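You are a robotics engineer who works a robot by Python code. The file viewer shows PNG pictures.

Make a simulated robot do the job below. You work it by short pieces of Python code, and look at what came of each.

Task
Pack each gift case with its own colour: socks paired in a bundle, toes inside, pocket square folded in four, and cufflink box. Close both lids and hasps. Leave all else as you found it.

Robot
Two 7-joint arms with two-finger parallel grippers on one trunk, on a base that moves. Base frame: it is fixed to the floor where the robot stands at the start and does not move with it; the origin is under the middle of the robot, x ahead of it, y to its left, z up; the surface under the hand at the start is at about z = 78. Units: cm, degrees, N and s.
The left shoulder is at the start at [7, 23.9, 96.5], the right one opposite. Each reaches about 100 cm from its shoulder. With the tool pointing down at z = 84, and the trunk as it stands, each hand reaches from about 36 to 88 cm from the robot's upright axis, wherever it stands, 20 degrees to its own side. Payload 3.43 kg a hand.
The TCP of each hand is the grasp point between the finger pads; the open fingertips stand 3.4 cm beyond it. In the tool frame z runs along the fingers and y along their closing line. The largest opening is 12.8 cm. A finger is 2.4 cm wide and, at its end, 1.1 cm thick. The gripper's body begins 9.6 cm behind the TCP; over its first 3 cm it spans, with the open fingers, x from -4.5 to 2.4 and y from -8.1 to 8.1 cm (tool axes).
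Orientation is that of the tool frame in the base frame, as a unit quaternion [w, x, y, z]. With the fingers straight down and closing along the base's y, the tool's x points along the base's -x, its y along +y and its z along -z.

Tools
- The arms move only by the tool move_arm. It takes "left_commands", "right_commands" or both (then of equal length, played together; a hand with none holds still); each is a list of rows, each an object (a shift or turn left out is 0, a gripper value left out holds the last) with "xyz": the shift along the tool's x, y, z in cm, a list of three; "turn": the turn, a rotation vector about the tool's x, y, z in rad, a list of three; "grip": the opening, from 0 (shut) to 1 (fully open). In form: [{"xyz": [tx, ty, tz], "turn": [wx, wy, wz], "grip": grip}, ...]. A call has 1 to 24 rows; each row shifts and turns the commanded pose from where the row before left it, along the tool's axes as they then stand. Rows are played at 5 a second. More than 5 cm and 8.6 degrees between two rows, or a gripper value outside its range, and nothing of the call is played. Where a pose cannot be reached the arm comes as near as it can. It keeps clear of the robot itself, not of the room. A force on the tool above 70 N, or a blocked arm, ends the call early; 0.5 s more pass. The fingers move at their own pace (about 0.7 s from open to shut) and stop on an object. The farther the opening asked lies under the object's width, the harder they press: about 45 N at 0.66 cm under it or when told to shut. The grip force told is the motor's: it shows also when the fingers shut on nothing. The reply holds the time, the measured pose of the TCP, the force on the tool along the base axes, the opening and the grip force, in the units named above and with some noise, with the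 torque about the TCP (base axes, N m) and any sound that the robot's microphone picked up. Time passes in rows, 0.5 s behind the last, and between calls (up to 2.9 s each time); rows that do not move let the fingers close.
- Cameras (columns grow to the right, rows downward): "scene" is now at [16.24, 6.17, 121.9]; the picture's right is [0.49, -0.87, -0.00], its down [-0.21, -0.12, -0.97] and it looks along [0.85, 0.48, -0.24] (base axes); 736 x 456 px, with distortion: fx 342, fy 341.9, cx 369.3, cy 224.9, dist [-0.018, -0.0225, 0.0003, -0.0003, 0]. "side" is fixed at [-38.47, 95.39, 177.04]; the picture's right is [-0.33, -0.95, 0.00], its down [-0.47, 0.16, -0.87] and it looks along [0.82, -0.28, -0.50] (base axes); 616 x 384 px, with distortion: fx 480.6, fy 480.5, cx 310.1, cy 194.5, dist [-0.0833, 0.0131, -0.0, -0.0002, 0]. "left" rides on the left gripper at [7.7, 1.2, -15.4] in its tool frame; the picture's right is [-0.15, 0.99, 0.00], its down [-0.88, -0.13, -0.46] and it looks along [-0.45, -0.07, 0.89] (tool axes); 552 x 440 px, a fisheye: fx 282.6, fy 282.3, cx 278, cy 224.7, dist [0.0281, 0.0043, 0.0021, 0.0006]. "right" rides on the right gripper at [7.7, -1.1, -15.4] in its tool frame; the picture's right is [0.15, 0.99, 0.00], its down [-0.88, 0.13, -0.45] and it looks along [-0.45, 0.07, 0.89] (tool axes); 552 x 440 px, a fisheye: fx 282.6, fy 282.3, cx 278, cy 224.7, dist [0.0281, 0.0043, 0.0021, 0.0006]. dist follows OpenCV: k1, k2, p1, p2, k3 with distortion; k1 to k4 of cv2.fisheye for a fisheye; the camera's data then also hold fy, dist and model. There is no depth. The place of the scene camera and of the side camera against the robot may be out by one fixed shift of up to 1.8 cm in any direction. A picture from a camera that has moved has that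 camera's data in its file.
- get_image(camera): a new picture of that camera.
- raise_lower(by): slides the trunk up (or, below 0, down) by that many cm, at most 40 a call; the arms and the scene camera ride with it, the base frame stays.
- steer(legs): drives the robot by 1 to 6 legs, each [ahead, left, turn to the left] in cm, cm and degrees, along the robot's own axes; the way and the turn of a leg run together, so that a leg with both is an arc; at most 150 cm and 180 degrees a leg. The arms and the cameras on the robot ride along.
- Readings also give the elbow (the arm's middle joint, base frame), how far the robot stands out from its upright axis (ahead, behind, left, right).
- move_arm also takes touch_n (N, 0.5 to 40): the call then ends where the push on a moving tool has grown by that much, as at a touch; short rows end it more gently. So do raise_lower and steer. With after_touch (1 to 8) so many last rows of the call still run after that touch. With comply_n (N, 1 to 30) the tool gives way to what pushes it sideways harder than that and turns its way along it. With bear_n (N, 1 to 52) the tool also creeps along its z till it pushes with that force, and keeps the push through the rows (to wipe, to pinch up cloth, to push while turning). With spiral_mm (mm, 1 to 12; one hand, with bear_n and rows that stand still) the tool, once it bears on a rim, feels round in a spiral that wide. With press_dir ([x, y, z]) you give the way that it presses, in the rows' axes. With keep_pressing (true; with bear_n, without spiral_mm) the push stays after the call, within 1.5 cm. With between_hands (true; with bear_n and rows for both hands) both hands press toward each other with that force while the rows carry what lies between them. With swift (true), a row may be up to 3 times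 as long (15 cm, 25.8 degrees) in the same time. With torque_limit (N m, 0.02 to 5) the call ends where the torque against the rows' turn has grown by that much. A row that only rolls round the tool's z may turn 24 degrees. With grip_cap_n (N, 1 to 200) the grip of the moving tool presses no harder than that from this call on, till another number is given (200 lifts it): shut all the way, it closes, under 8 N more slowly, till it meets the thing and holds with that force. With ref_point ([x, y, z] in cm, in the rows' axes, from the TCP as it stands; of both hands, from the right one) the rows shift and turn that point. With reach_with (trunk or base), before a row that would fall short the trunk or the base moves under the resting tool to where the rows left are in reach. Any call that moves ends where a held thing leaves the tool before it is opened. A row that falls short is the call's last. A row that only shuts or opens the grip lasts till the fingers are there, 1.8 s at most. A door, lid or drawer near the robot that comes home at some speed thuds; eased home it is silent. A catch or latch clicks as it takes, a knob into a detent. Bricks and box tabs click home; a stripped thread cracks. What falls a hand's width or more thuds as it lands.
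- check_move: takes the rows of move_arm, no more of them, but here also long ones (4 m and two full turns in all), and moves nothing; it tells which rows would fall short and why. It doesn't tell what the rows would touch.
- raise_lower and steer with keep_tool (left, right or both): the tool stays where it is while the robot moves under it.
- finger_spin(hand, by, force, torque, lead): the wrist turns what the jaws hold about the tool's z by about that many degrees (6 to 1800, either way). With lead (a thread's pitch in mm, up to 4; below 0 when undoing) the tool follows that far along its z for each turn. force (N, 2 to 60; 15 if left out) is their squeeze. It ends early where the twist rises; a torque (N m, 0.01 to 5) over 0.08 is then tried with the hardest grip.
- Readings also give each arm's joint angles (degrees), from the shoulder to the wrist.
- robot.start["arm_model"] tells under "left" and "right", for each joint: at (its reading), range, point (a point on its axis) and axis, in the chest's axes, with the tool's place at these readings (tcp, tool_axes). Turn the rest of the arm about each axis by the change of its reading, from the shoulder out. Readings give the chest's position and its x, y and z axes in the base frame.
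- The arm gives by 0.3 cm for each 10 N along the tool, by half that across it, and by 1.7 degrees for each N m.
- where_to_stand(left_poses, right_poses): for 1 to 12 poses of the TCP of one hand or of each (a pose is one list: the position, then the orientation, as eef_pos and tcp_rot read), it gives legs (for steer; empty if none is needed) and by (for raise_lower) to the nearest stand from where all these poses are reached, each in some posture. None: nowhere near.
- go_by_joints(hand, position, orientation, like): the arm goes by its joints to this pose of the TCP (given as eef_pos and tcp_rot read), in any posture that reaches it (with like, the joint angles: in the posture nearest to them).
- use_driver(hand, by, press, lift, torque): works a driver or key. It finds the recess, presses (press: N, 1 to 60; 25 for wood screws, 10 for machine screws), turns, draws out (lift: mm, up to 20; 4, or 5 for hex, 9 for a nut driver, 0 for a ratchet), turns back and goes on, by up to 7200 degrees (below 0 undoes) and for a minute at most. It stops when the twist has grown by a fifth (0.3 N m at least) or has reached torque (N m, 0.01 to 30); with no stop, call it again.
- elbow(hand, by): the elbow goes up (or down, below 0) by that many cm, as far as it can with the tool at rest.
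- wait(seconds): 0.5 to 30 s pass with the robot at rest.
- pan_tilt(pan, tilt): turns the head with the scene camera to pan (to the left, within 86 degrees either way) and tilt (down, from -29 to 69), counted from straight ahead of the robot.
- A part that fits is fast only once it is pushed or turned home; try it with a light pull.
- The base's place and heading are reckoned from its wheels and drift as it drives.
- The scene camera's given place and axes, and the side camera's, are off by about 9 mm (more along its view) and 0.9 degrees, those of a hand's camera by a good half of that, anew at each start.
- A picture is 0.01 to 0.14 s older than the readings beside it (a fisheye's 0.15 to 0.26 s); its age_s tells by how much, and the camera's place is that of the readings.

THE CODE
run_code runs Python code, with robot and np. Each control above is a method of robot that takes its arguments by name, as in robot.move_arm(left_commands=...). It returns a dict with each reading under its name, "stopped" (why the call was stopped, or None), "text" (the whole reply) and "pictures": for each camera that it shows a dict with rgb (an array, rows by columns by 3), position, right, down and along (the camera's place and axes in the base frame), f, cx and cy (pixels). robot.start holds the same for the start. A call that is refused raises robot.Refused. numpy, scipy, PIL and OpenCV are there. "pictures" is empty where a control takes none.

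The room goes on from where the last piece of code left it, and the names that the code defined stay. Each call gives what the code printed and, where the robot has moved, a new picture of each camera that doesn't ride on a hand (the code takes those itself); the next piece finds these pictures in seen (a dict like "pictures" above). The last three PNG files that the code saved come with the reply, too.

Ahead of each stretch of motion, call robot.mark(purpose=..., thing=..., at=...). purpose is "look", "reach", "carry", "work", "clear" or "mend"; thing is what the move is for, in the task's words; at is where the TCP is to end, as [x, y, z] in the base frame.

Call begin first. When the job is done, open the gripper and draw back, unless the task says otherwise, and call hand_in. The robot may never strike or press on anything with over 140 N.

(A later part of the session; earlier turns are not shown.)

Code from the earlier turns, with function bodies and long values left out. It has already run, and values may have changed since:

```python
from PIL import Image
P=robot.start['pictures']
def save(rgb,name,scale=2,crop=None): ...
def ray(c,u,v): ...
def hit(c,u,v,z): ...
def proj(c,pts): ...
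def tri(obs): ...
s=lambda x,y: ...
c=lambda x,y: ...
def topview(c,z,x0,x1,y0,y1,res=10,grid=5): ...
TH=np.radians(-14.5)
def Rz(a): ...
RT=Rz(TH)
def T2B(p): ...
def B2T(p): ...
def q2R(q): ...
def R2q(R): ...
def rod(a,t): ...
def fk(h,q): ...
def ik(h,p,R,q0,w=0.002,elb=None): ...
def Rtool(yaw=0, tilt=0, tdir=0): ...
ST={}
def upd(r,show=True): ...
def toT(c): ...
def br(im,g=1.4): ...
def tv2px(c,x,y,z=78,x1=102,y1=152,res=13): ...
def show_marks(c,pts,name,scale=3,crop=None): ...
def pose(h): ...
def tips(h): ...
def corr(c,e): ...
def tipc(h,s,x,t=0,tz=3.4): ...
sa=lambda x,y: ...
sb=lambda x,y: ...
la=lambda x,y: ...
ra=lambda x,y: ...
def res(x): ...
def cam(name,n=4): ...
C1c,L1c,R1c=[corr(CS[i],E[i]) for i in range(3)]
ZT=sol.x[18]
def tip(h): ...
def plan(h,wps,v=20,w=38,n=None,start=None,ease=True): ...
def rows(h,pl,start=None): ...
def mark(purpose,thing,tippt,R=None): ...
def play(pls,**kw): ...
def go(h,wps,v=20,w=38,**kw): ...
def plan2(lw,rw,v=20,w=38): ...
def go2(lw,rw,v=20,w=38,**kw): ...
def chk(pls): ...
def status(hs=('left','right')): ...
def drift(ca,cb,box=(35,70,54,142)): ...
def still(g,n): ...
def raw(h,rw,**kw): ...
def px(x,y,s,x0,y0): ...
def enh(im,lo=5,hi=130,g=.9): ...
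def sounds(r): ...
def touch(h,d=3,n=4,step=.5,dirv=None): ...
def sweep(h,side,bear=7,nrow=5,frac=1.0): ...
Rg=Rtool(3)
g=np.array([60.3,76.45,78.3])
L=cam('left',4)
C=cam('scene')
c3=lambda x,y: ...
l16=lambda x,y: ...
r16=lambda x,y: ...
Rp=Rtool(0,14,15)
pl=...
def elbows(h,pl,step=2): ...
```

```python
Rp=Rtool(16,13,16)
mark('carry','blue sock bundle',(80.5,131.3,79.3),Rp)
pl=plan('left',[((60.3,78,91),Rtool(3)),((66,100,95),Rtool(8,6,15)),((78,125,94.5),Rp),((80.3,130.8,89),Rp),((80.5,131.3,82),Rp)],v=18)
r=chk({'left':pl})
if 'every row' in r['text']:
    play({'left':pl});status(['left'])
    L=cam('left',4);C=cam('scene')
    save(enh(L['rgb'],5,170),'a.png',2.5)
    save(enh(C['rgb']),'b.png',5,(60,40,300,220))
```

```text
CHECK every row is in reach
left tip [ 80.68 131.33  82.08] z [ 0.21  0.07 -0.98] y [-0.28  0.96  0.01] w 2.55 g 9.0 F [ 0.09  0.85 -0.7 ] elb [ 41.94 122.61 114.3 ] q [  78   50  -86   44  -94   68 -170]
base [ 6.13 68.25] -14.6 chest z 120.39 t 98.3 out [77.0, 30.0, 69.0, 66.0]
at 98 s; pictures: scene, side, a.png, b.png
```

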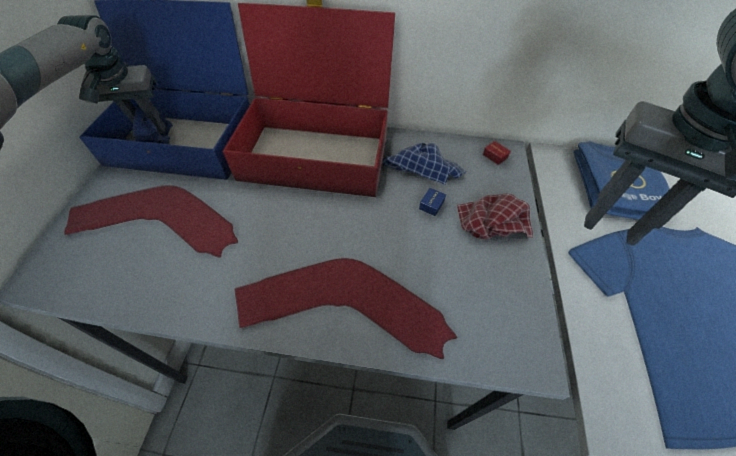

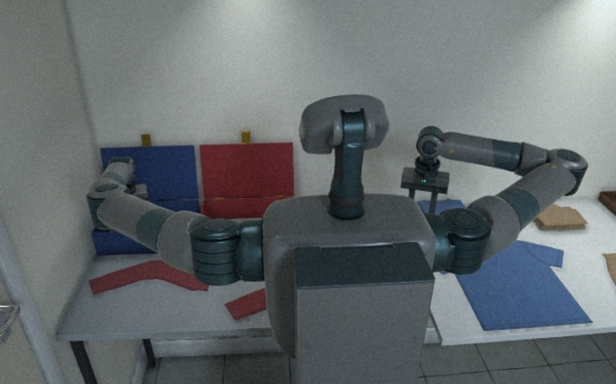

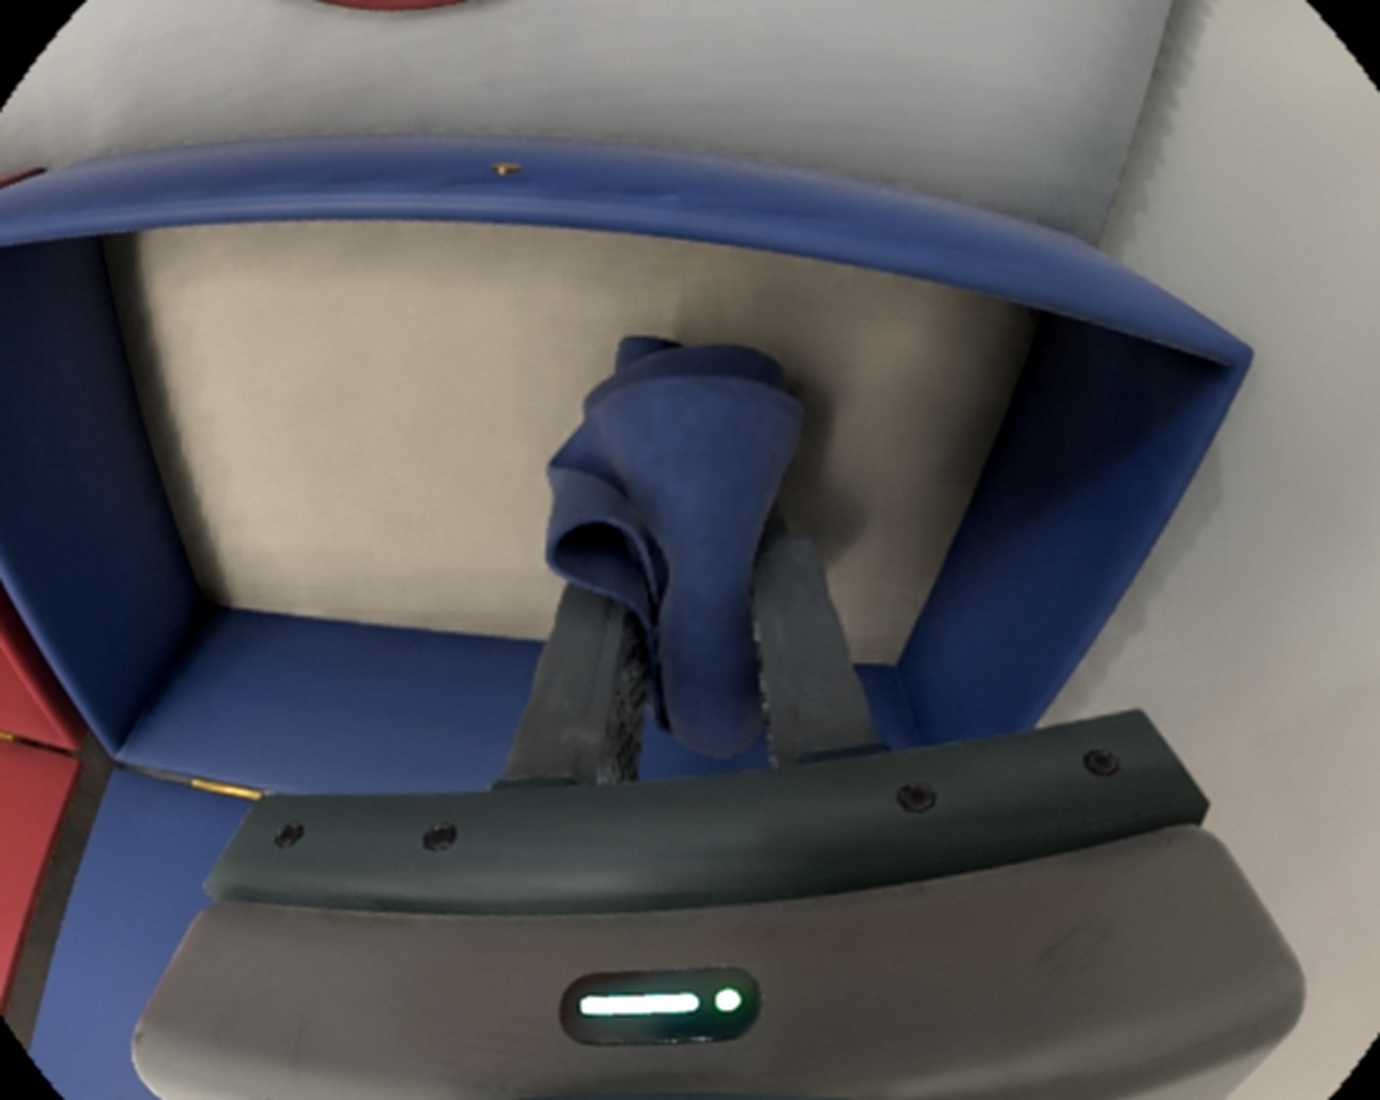

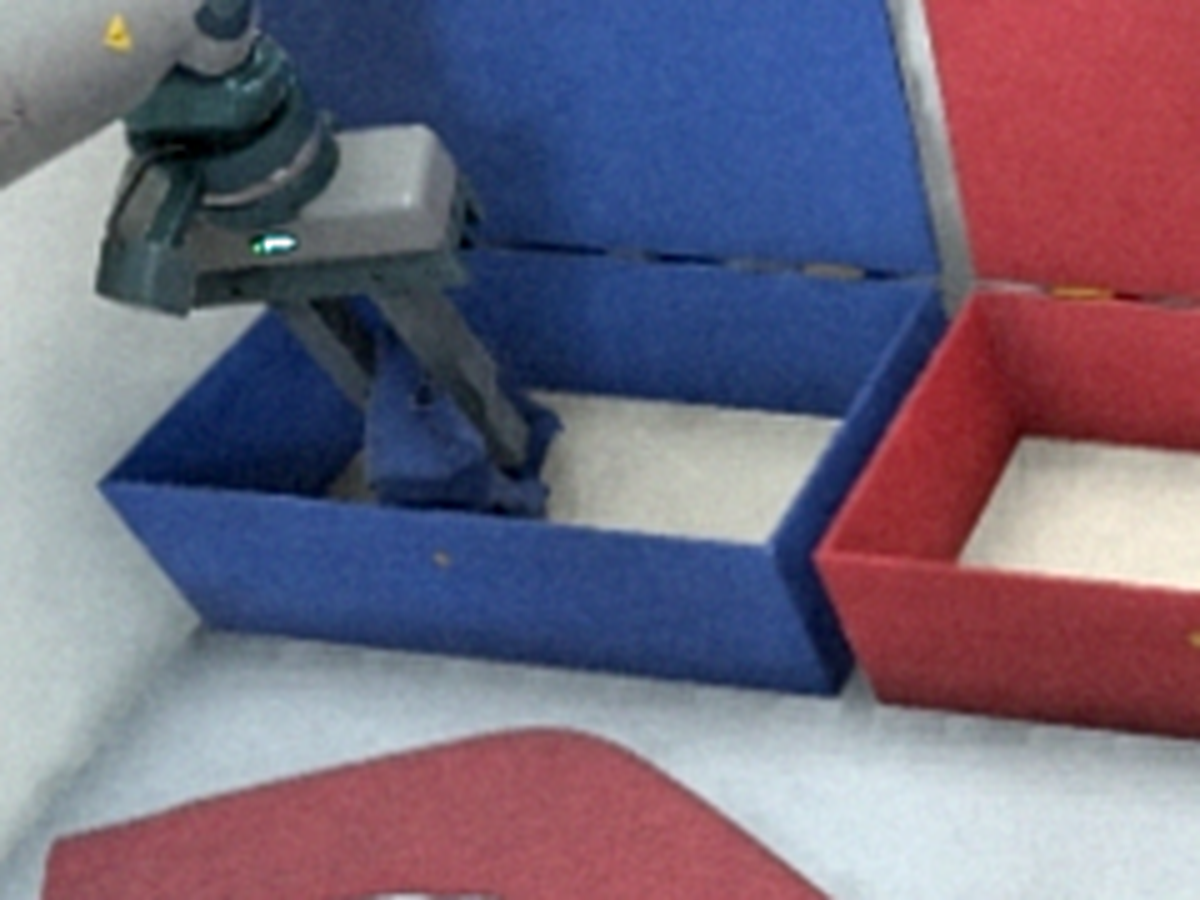

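```python
go('left',[((80.6,131.3,80.2),Rp)],v=6)
touch('left',2,n=3,step=.4);status(['left'])
p,R=tip('left')
mark('clear','blue sock bundle',(76,126,96),Rp)
go('left',[(p+[0,0,.1],Rp,3),(p+[0,0,.15],Rp,7),(p+[0,0,.25],Rp,11.5)],v=0.18,grip_cap_n=200)
go('left',[(p-Rp[:,2]*6,Rp,11.5),((76.5,128,93),Rp,11.5)],v=14)
status(['left'])
L=cam('left',4);C=cam('scene')
save(enh(L['rgb'],5,140),'a.png',5,(130,100,430,320))
save(enh(C['rgb']),'b.png',5,(60,40,300,220))
```

```text
STOPPED stopped in row 5 (left hand): the force on the tool changed by as much as was asked; the commanded pose now lies on the row's line, as far along as the tool got
left tip [ 80.64 131.24  79.26] z [ 0.22  0.06 -0.97] y [-0.28  0.96 -0.  ] w 2.58 g 9.0 F [-0.29 -0.49  1.1 ] elb [ 42.09 122.02 112.8 ] q [  75   49  -86   42  -93   65 -171]
base [ 6.13 68.25] -14.6 chest z 120.39 t 101.1 out [77.0, 30.0, 69.0, 66.0]
left tip [ 76.48 127.96  92.95] z [ 0.21  0.07 -0.97] y [-0.28  0.96  0.01] w 11.53 g 0.1 F [0.09 0.44 0.  ] elb [ 36.44 127.48 119.2 ] q [  87   60  -86   69  -98   79 -155]
base [ 6.13 68.25] -14.6 chest z 120.39 t 105.1 out [74.0, 30.0, 67.0, 66.0]
at 105 s; pictures: scene, side, a.png, b.png
```

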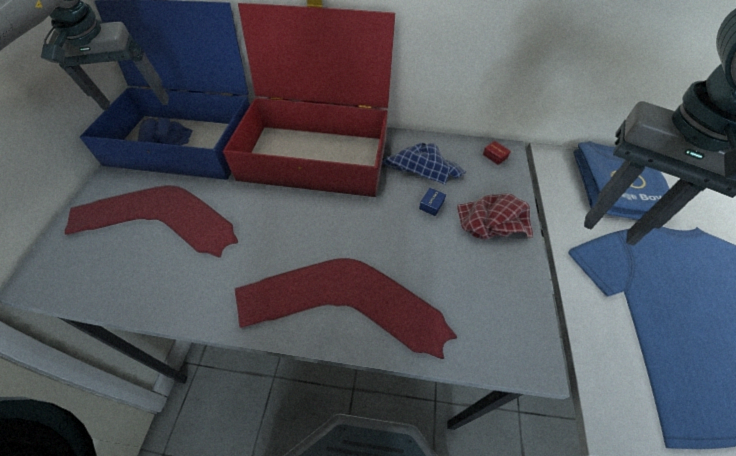

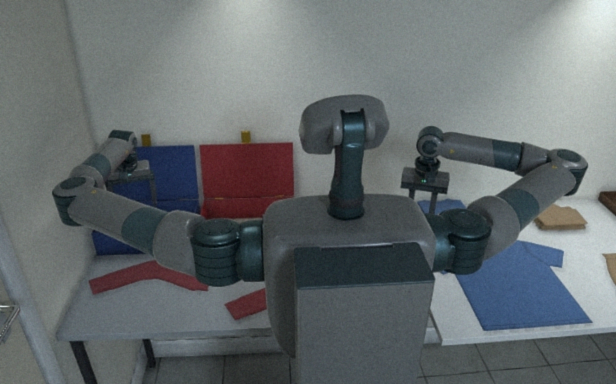

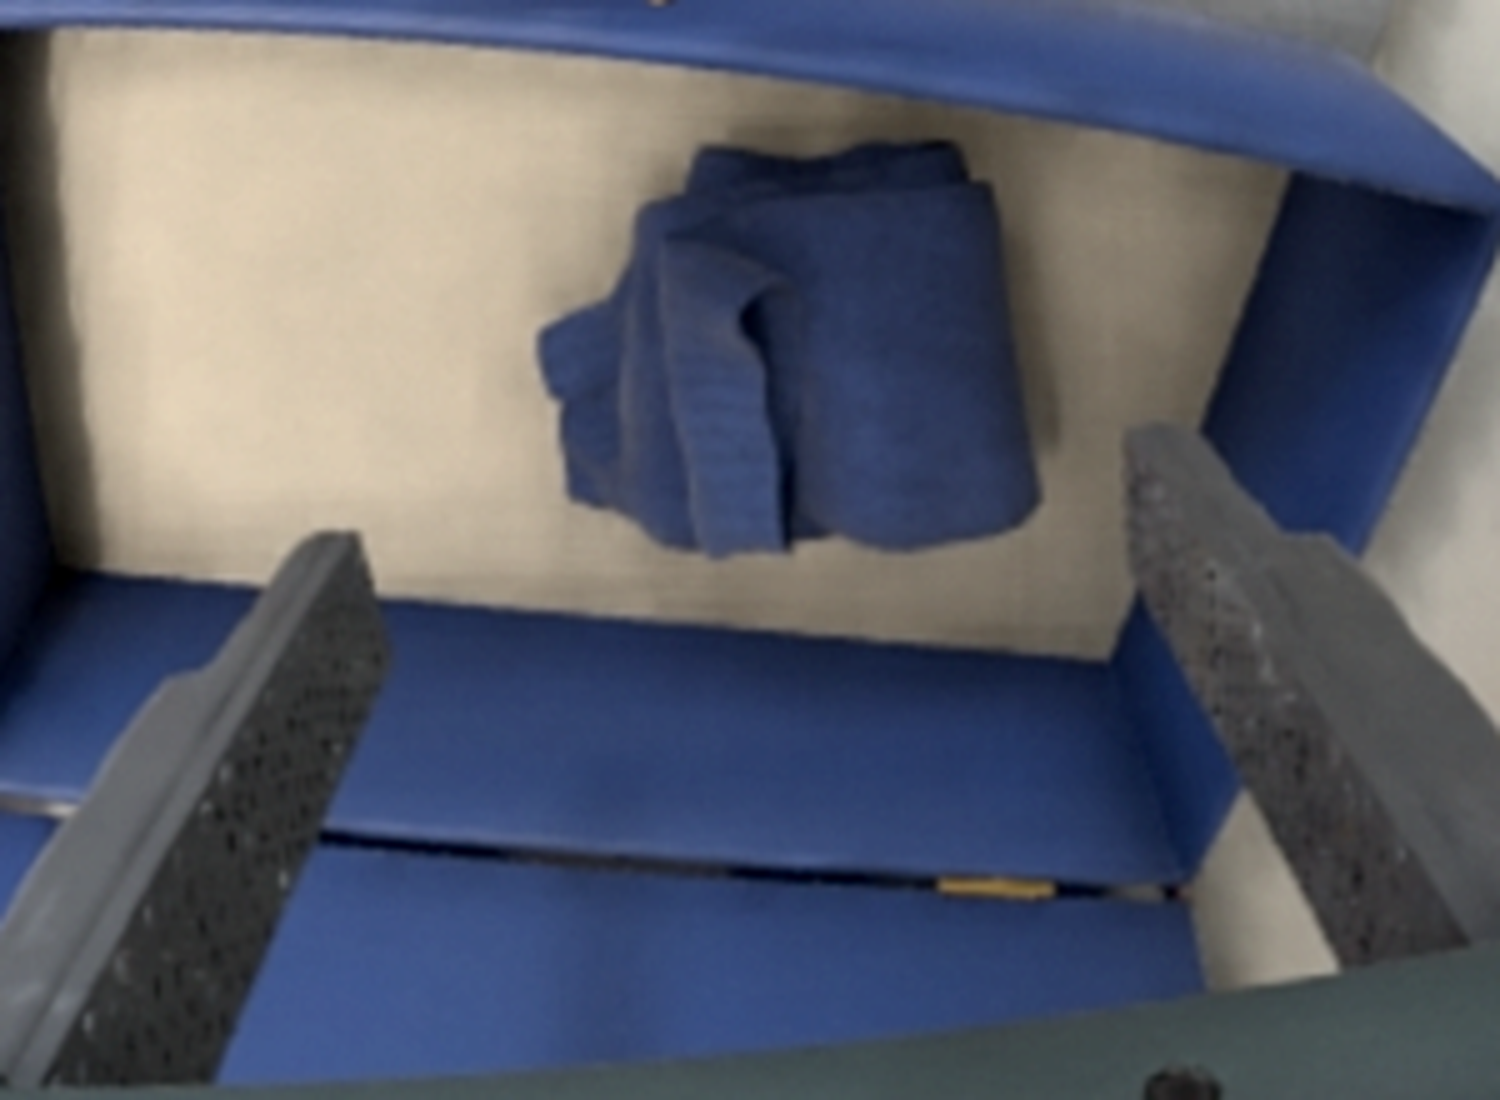

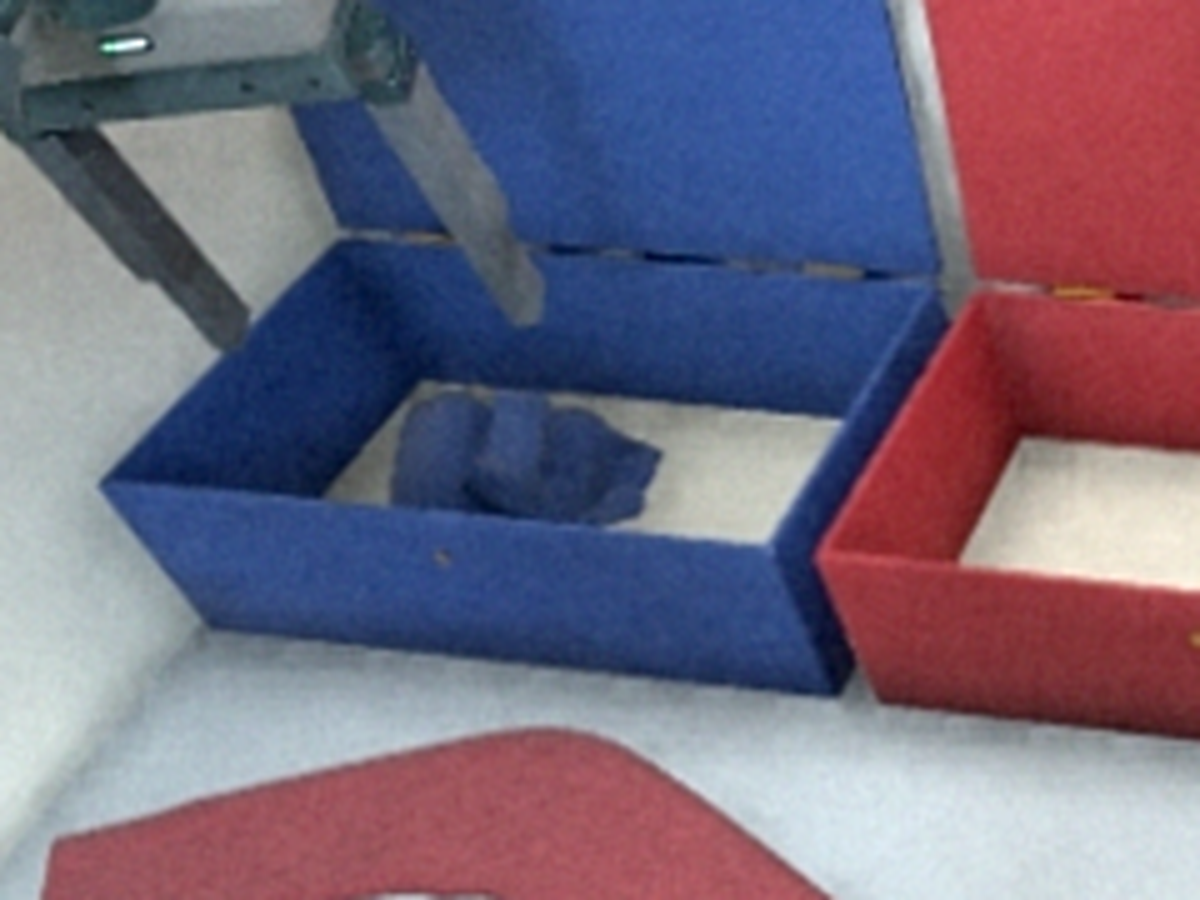

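```python
Rg=Rtool(-28);g=np.array([54.1,105.0,78.3])
mark('reach','red sock',g,Rg)
pl=plan('left',[((66,114,93.5),Rtool(0,6,16),7),((55.5,105.5,88),Rtool(-24),4.0),(g+[0,0,1.3],Rg,4.0)],v=20)
print(elbows('left',pl,3));chk({'left':pl});play({'left':pl})
touch('left',2.5,n=3)
raw('left',[{'grip':0.0}],bear_n=6)
status(['left'])
L=cam('left',2);save(enh(L['rgb'],5,190),'a.png',2)
```

```text
[[  36.  128.  119.    0.   86.   61.  -86.   72.  -98.   80. -154.]
 [  34.  129.  120.    0.   87.   65.  -87.   93.  -96.   85. -148.]
 [  32.  130.  119.    0.   86.   67.  -88.  112.  -94.   87. -147.]
 [  32.  130.  117.    0.   80.   67.  -92.  120.  -99.   82. -152.]
 [  32.  130.  115.    0.   75.   66.  -95.  118. -104.   77. -154.]]
CHECK every row is in reach
STOPPED stopped in row 5 (left hand): the force on the tool changed by as much as was asked; the commanded pose now lies on the row's line, as far along as the tool got
left tip [ 54.25 104.97  78.22] z [ 0.  0. -1.] y [0.47 0.88 0.  ] w 0.37 g 11.0 F [-0.52  0.8   6.8 ] elb [ 32.42 129.45 114.4 ] q [  74   65  -95  118 -106   76 -153]
base [ 6.13 68.25] -14.6 chest z 120.34 t 115.5 out [54.0, 30.0, 69.0, 66.0]
at 116 s; pictures: scene, side, a.png
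```

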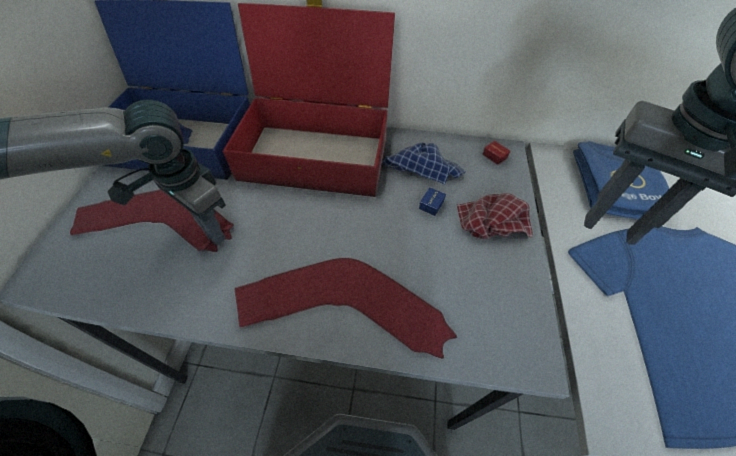

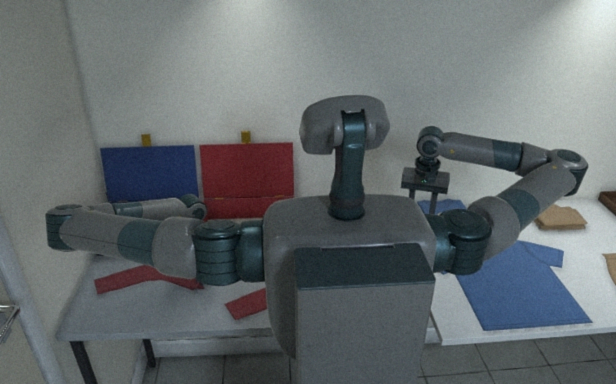

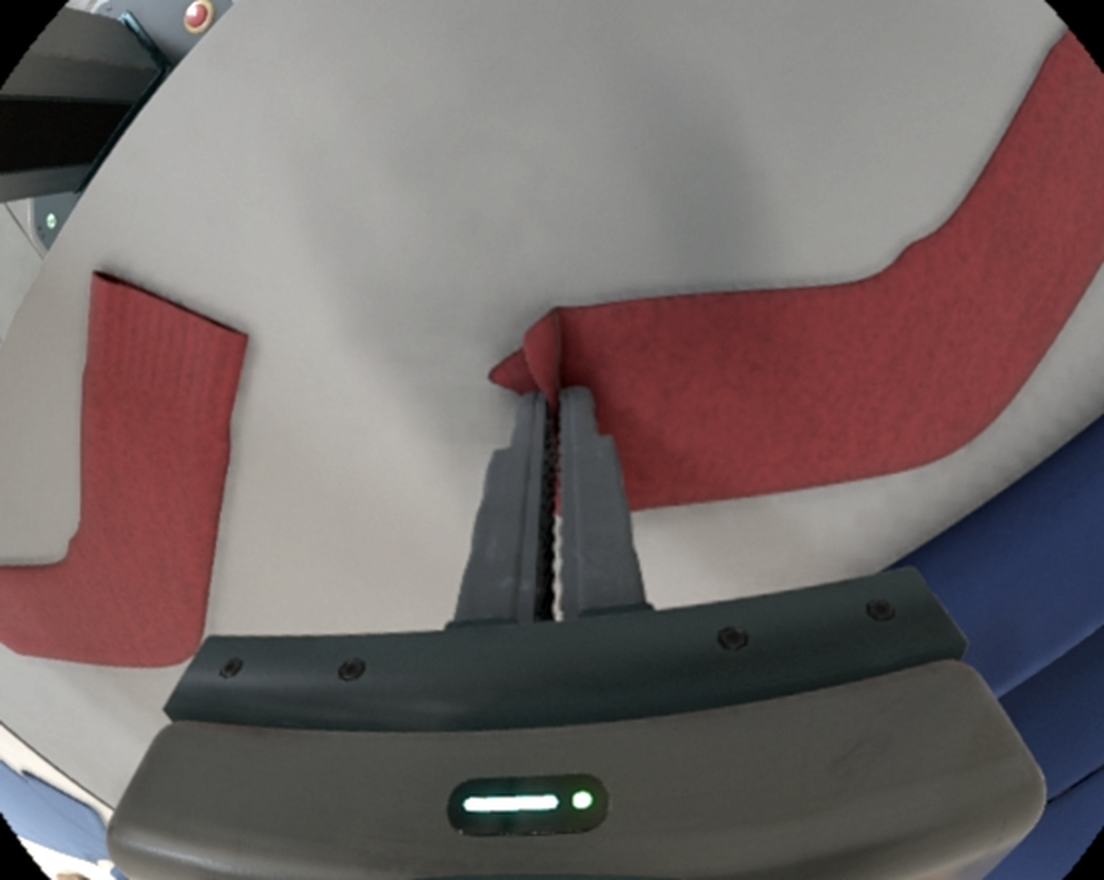

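```python
mark('carry','red sock',(42,63.2,79))
pl=plan('left',[((50,104,88),Rtool(-28)),((43.5,100,98),Rtool(-24,3,0)),((41,93,100.5),Rtool(-20,5,0)),((40.8,86,100.8),Rtool(-18,7,0))],v=12)
print(elbows('left',pl,3));r=chk({'left':pl})
if 'every row' in r['text']:
    play({'left':pl});status(['left'])
    L=cam('left',2);C=cam('scene',2);R_=cam('right',2)
    save(np.hstack([enh(L['rgb'],5,190),enh(R_['rgb'],5,200)]),'a.png',1.6)
    Image.fromarray(enh(topview(L,ZT,28,70,60,135,20,5),5,190)).save('b.png')
```

```text
[[  32.  130.  115.    0.   75.   66.  -95.  119. -105.   77. -153.]
 [  30.  131.  118.    0.   81.   70.  -92.  127.  -99.   83. -150.]
 [  29.  132.  120.    0.   87.   72.  -88.  136.  -92.   89. -143.]
 [  29.  131.  122.    0.   93.   71.  -84.  144.  -85.   94. -131.]
 [  37.  127.  125.    3.   98.   60.  -83.  144.  -77.   94. -115.]
 [  44.  120.  127.    4.  100.   45.  -85.  144.  -77.   93.  -99.]
 [  45.  119.  127.    4.  101.   43.  -85.  144.  -78.   92.  -97.]]
CHECK left hand would fall short: row 11, 12, 13, 14, 15, 16, 17 (row 11: joint 4 at its end (1 is at the shoulder); short by 2.2 cm and 1.0 degrees; the last pose is in reach with the trunk moved by -15.0 cm; with reach_with the robot looks for a place from which the rows are in reach)
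at 116 s; pictures: scene, side
```

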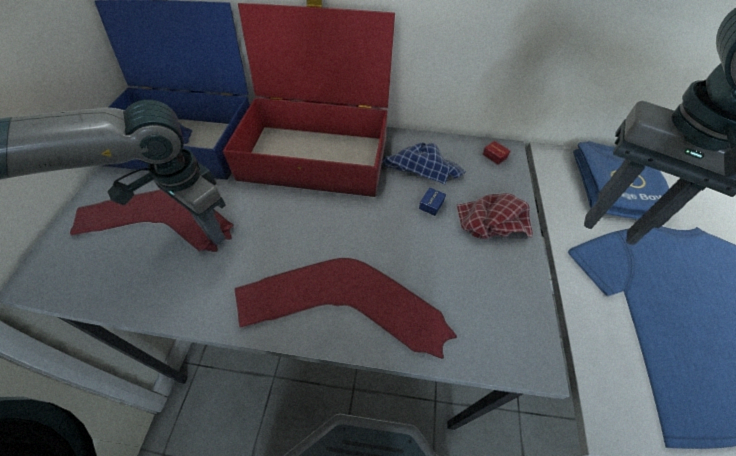

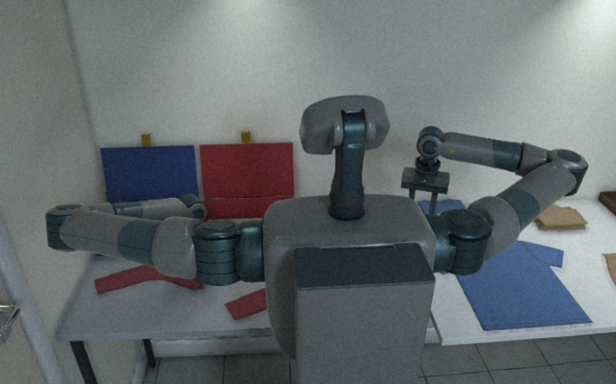

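```python
pl=plan('left',[((50,104,88),Rtool(-28)),((43.5,100,98),Rtool(-26)),((42,93,100.3),Rtool(-24,1,180)),((41.6,86,100.5),Rtool(-22,1,180))],v=12)
r=chk({'left':pl})
if 'every row' in r['text']:
    play({'left':pl});status(['left'])
    L=cam('left',2);C=cam('scene',2);R_=cam('right',2)
    save(np.hstack([enh(L['rgb'],5,190),enh(R_['rgb'],5,200)]),'a.png',1.6)
    Image.fromarray(enh(topview(L,ZT,28,70,60,135,20,5),5,190)).save('b.png')
```

```text
CHECK left hand would fall short: row 13, 15 (row 13: joint 4 at its end (1 is at the shoulder); short by 1.8 cm and 0.0 degrees; the last pose is in reach with the trunk moved by -5.0 cm; with reach_with the robot looks for a place from which the rows are in reach)
at 116 s; pictures: scene, side
```

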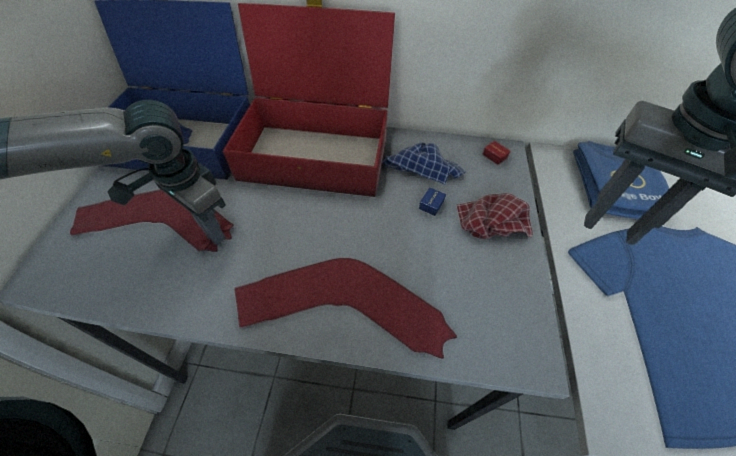

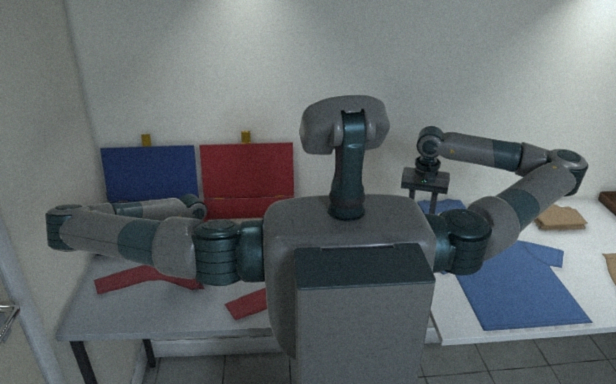

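```python
go('left',[((53,104.5,83),Rtool(-28)),((50,103.5,90),Rtool(-28))],v=12)
upd(robot.steer(legs=[[-5,0,0]]))
pl=plan('left',[((42,99.5,98),Rtool(-25,1,0)),((40.8,93,100.3),Rtool(-22,3,0)),((40.6,86,100.5),Rtool(-20,4,0))],v=12)
r=chk({'left':pl})
if 'every row' in r['text']:
    play({'left':pl})
status(['left'])
L=cam('left',2);C=cam('scene',2);R_=cam('right',2)
save(np.hstack([enh(L['rgb'],5,190),enh(R_['rgb'],5,200)]),'a.png',1.6)
Image.fromarray(enh(topview(L,ZT,28,70,60,135,20,5),5,190)).save('b.png')
```

```text
CHECK every row is in reach
left tip [ 40.47  85.93 100.59] z [ 0.07  0.   -1.  ] y [0.35 0.94 0.02] w 0.37 g 10.3 F [ 0.53  0.76 -0.4 ] elb [ 40.12 119.66 124.7 ] q [  96   44  -82  143  -81   94 -102]
base [ 0.81 68.11] -14.3 chest z 120.5 t 121.8 out [51.0, 30.0, 59.0, 66.0]
at 122 s; pictures: scene, side, a.png, b.png
```

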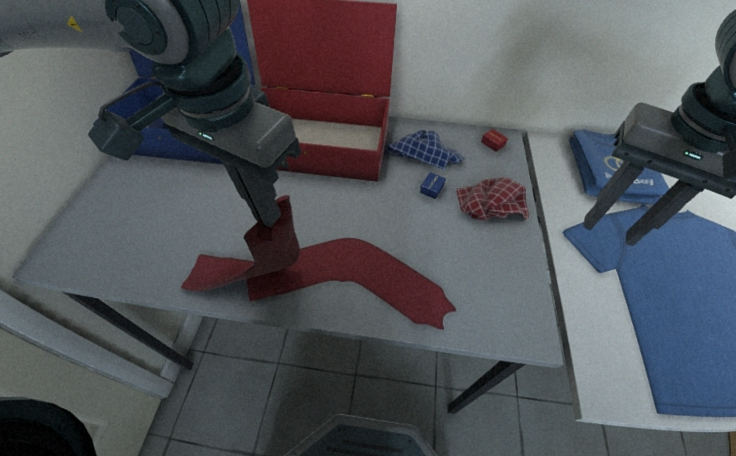

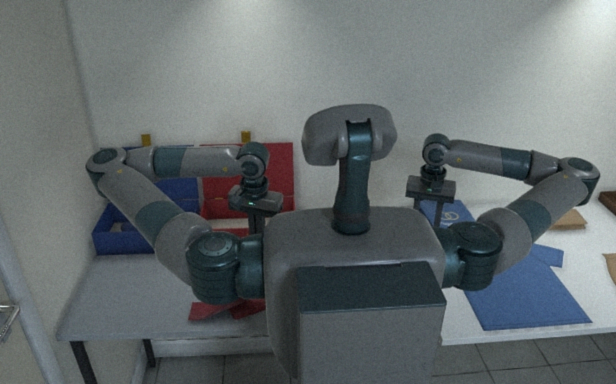

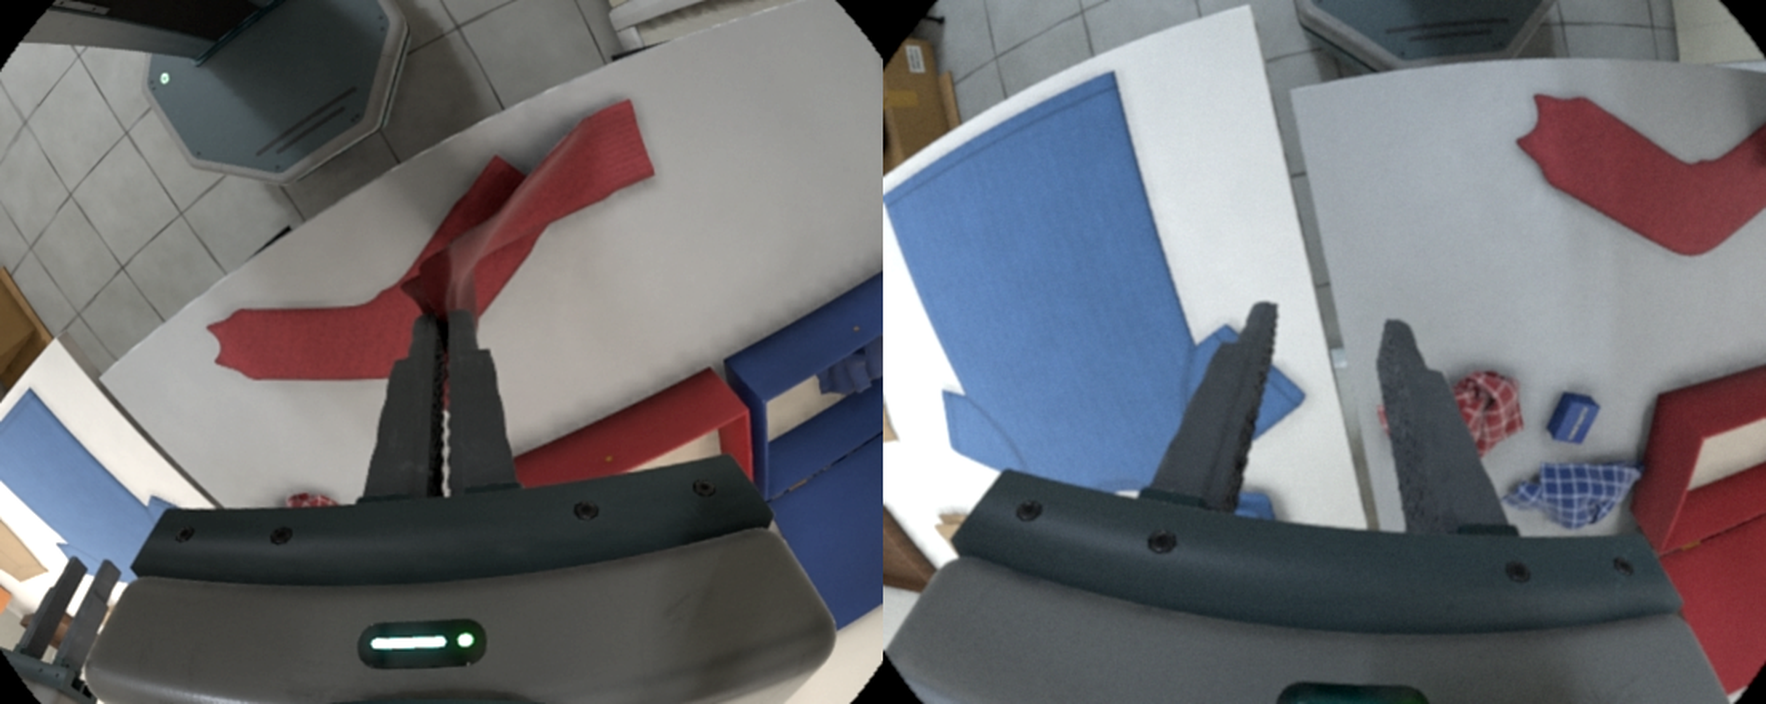

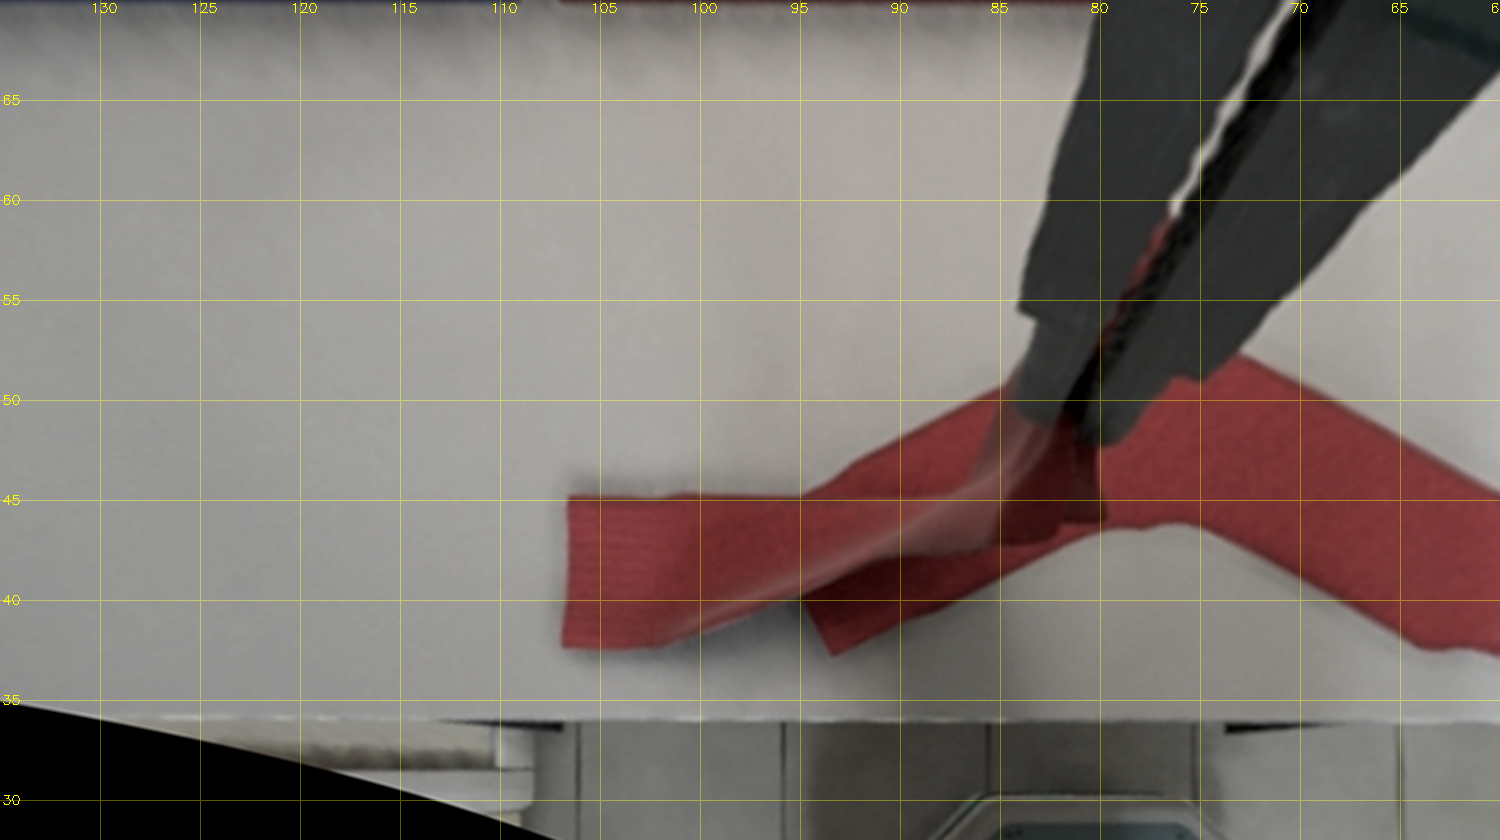

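```python
go('left',[((39.8,78,100.5),Rtool(-18,4,0)),((44,75.6,100.5),Rtool(-10,6,0)),((49.5,76.2,100),Rtool(-4,6,0))],v=9)
status(['left'])
L=cam('left',2);C=cam('scene',2);R_=cam('right',2)
save(enh(L['rgb'],5,190),'a.png',3,(100,0,500,260))
Image.fromarray(enh(topview(L,ZT,30,62,52,110,25,5),5,190)).save('b.png')
save(enh(C['rgb'],5,150),'c.png',5,(200,170,480,350))
```

```text
left tip [49.58 76.22 99.98] z [ 0.1  -0.   -0.99] y [0.07 1.   0.01] w 0.37 g 10.6 F [ 0.28  1.31 -0.5 ] elb [ 46.21 110.08 124.9 ] q [ 96  29 -86 124 -88  93 -89]
base [ 0.81 68.11] -14.3 chest z 120.4 t 125.1 out [54.0, 30.0, 48.0, 66.0]
at 126 s; pictures: scene, side, a.png, b.png, c.png
```

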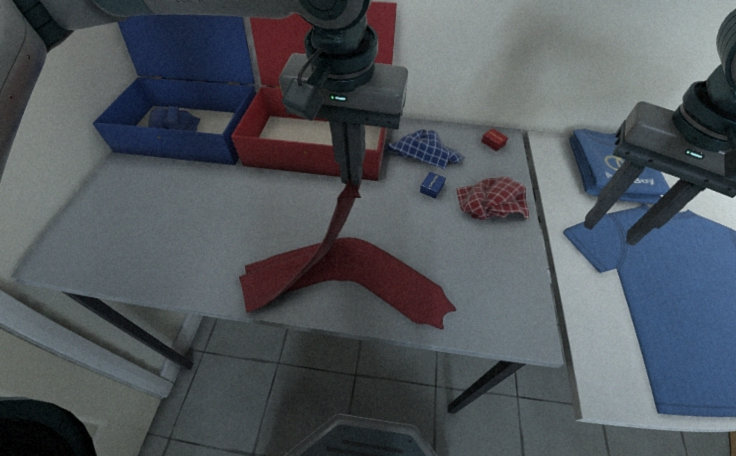

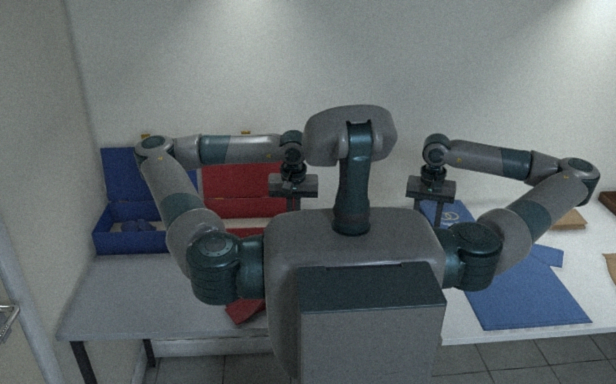

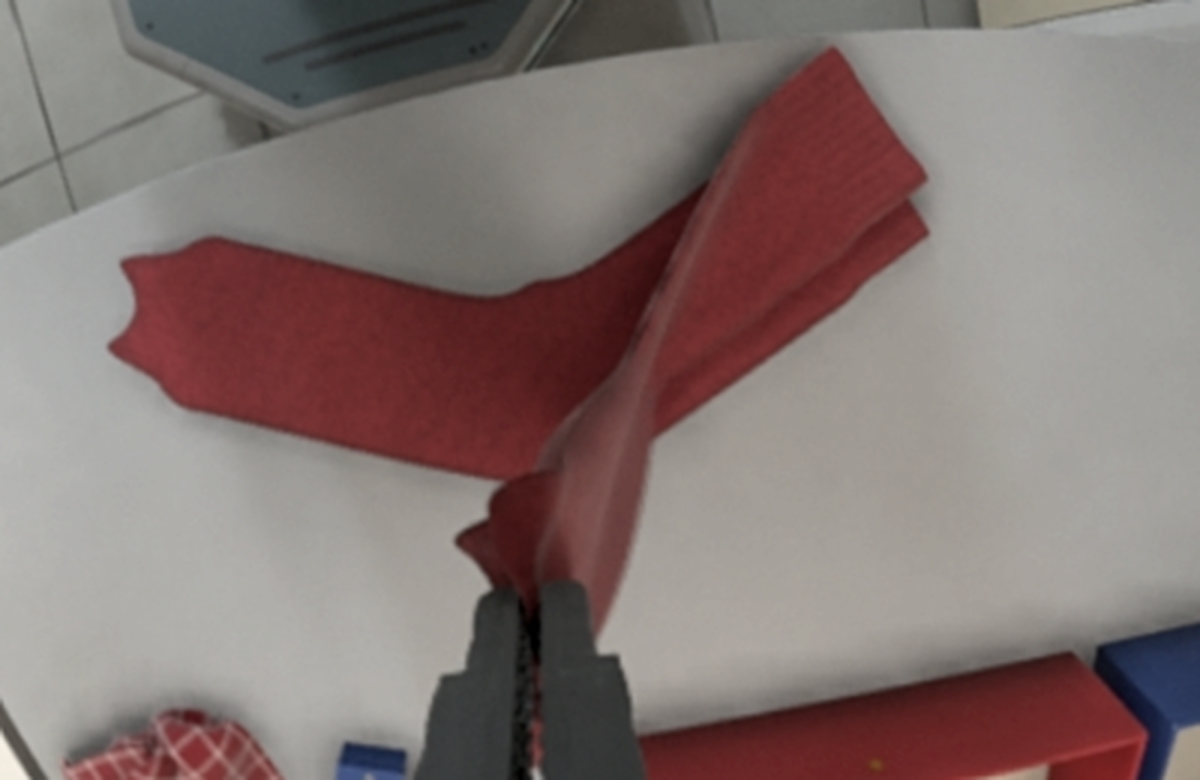

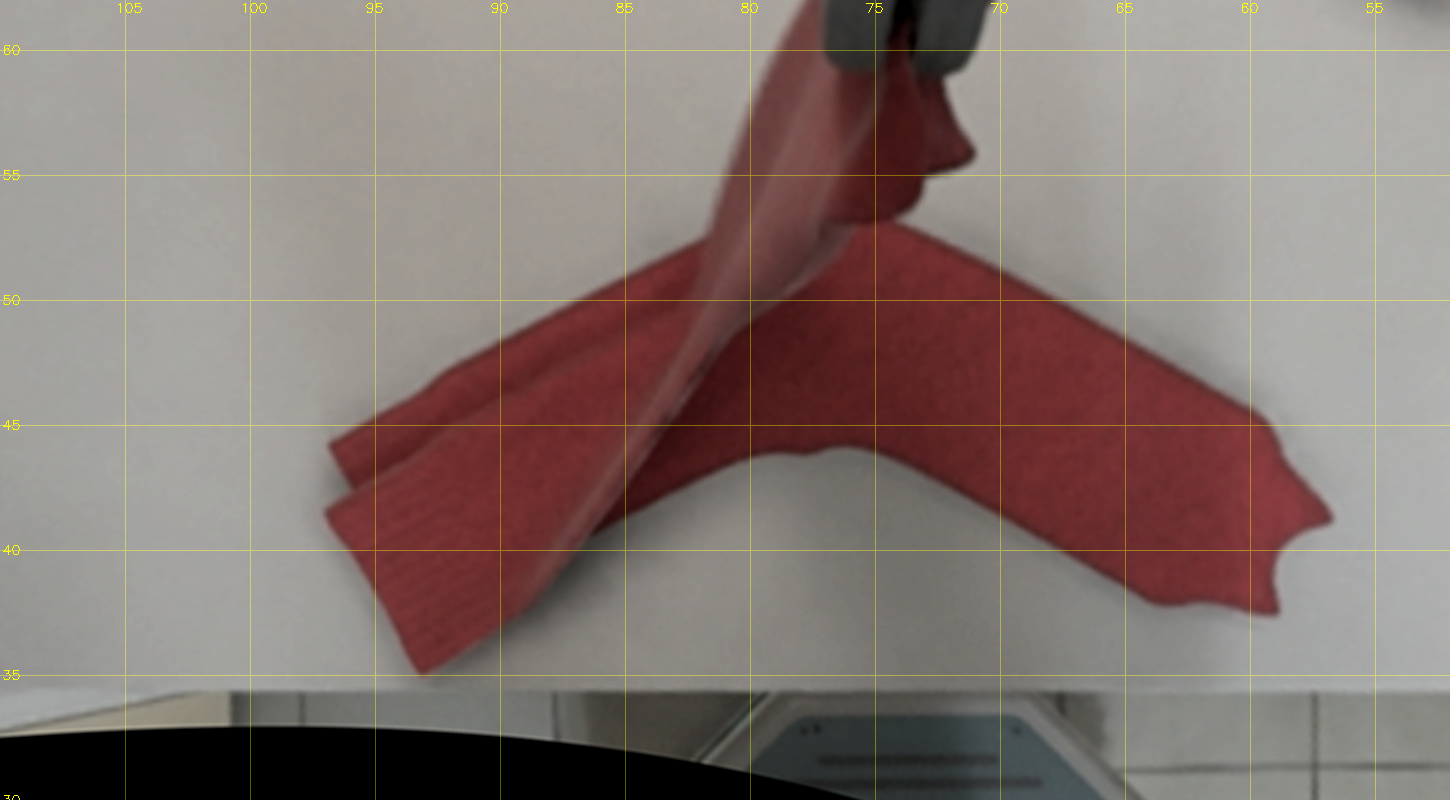

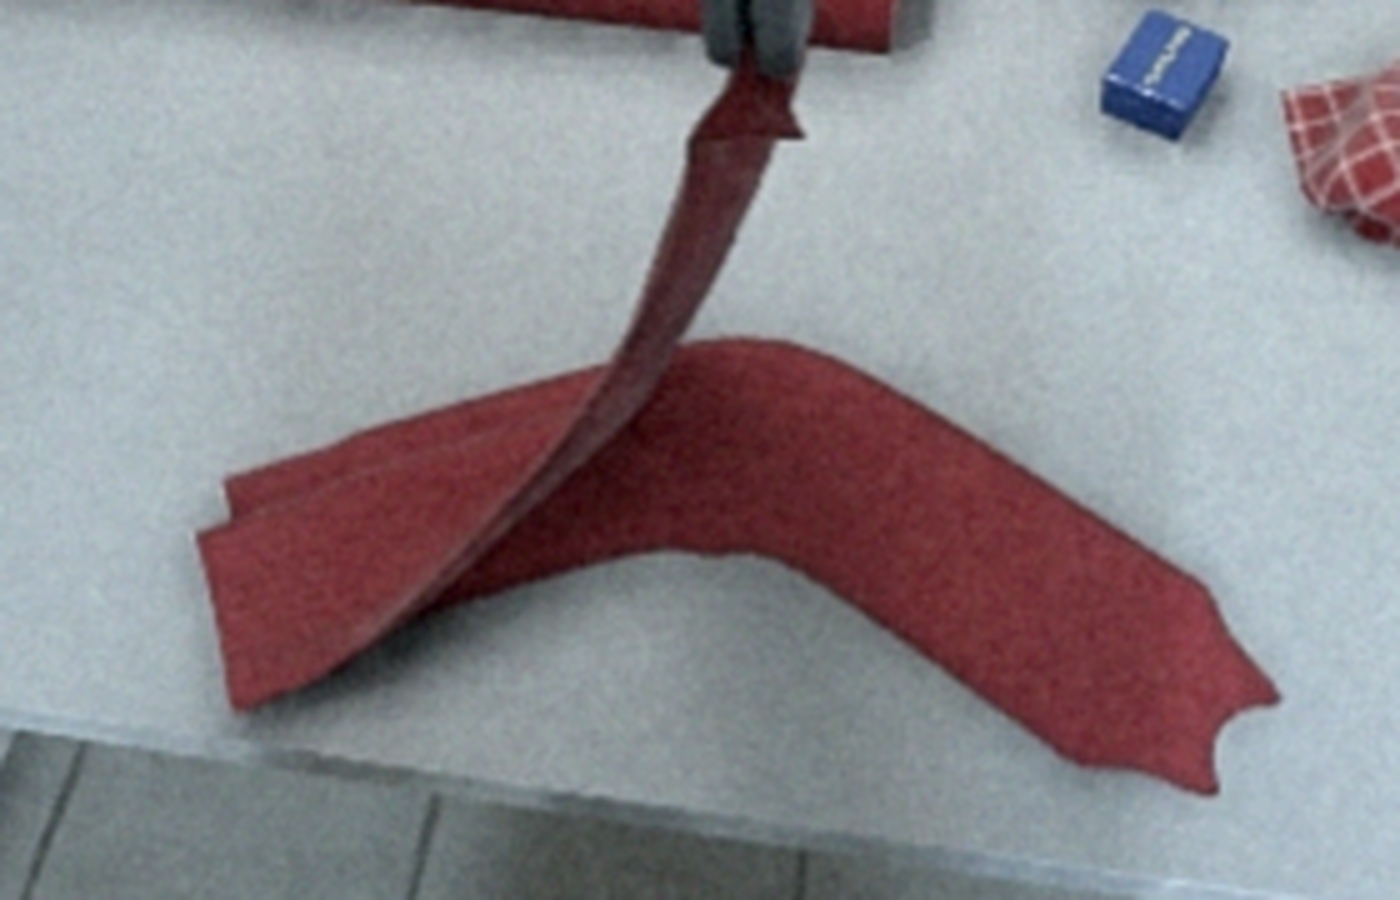

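```python
go('left',[((52,76,100),Rtool(-4,6,0)),((50,72,93),Rtool(-14,4,0)),((46,67,85.5),Rtool(-24,1,0)),((42.6,63.5,80.5),Rtool(-28)),((42.4,63.2,79.0),Rtool(-28))],v=9)
status(['left'])
L=cam('left',2);C=cam('scene',2)
save(enh(L['rgb'],5,190),'a.png',2.5)
save(enh(C['rgb'],5,150),'c.png',5,(200,170,480,350))
```

```text
left tip [42.42 63.25 78.98] z [ 0.  0. -1.] y [0.47 0.88 0.  ] w 0.37 g 10.3 F [ 0.32 -0.02 -0.1 ] elb [ 49.09  96.15 110.4 ] q [  77   10 -100  116 -108   84 -100]
base [ 0.81 68.11] -14.3 chest z 120.74 t 130.8 out [57.0, 30.0, 35.0, 67.0]
at 131 s; pictures: scene, side, a.png, c.png
```

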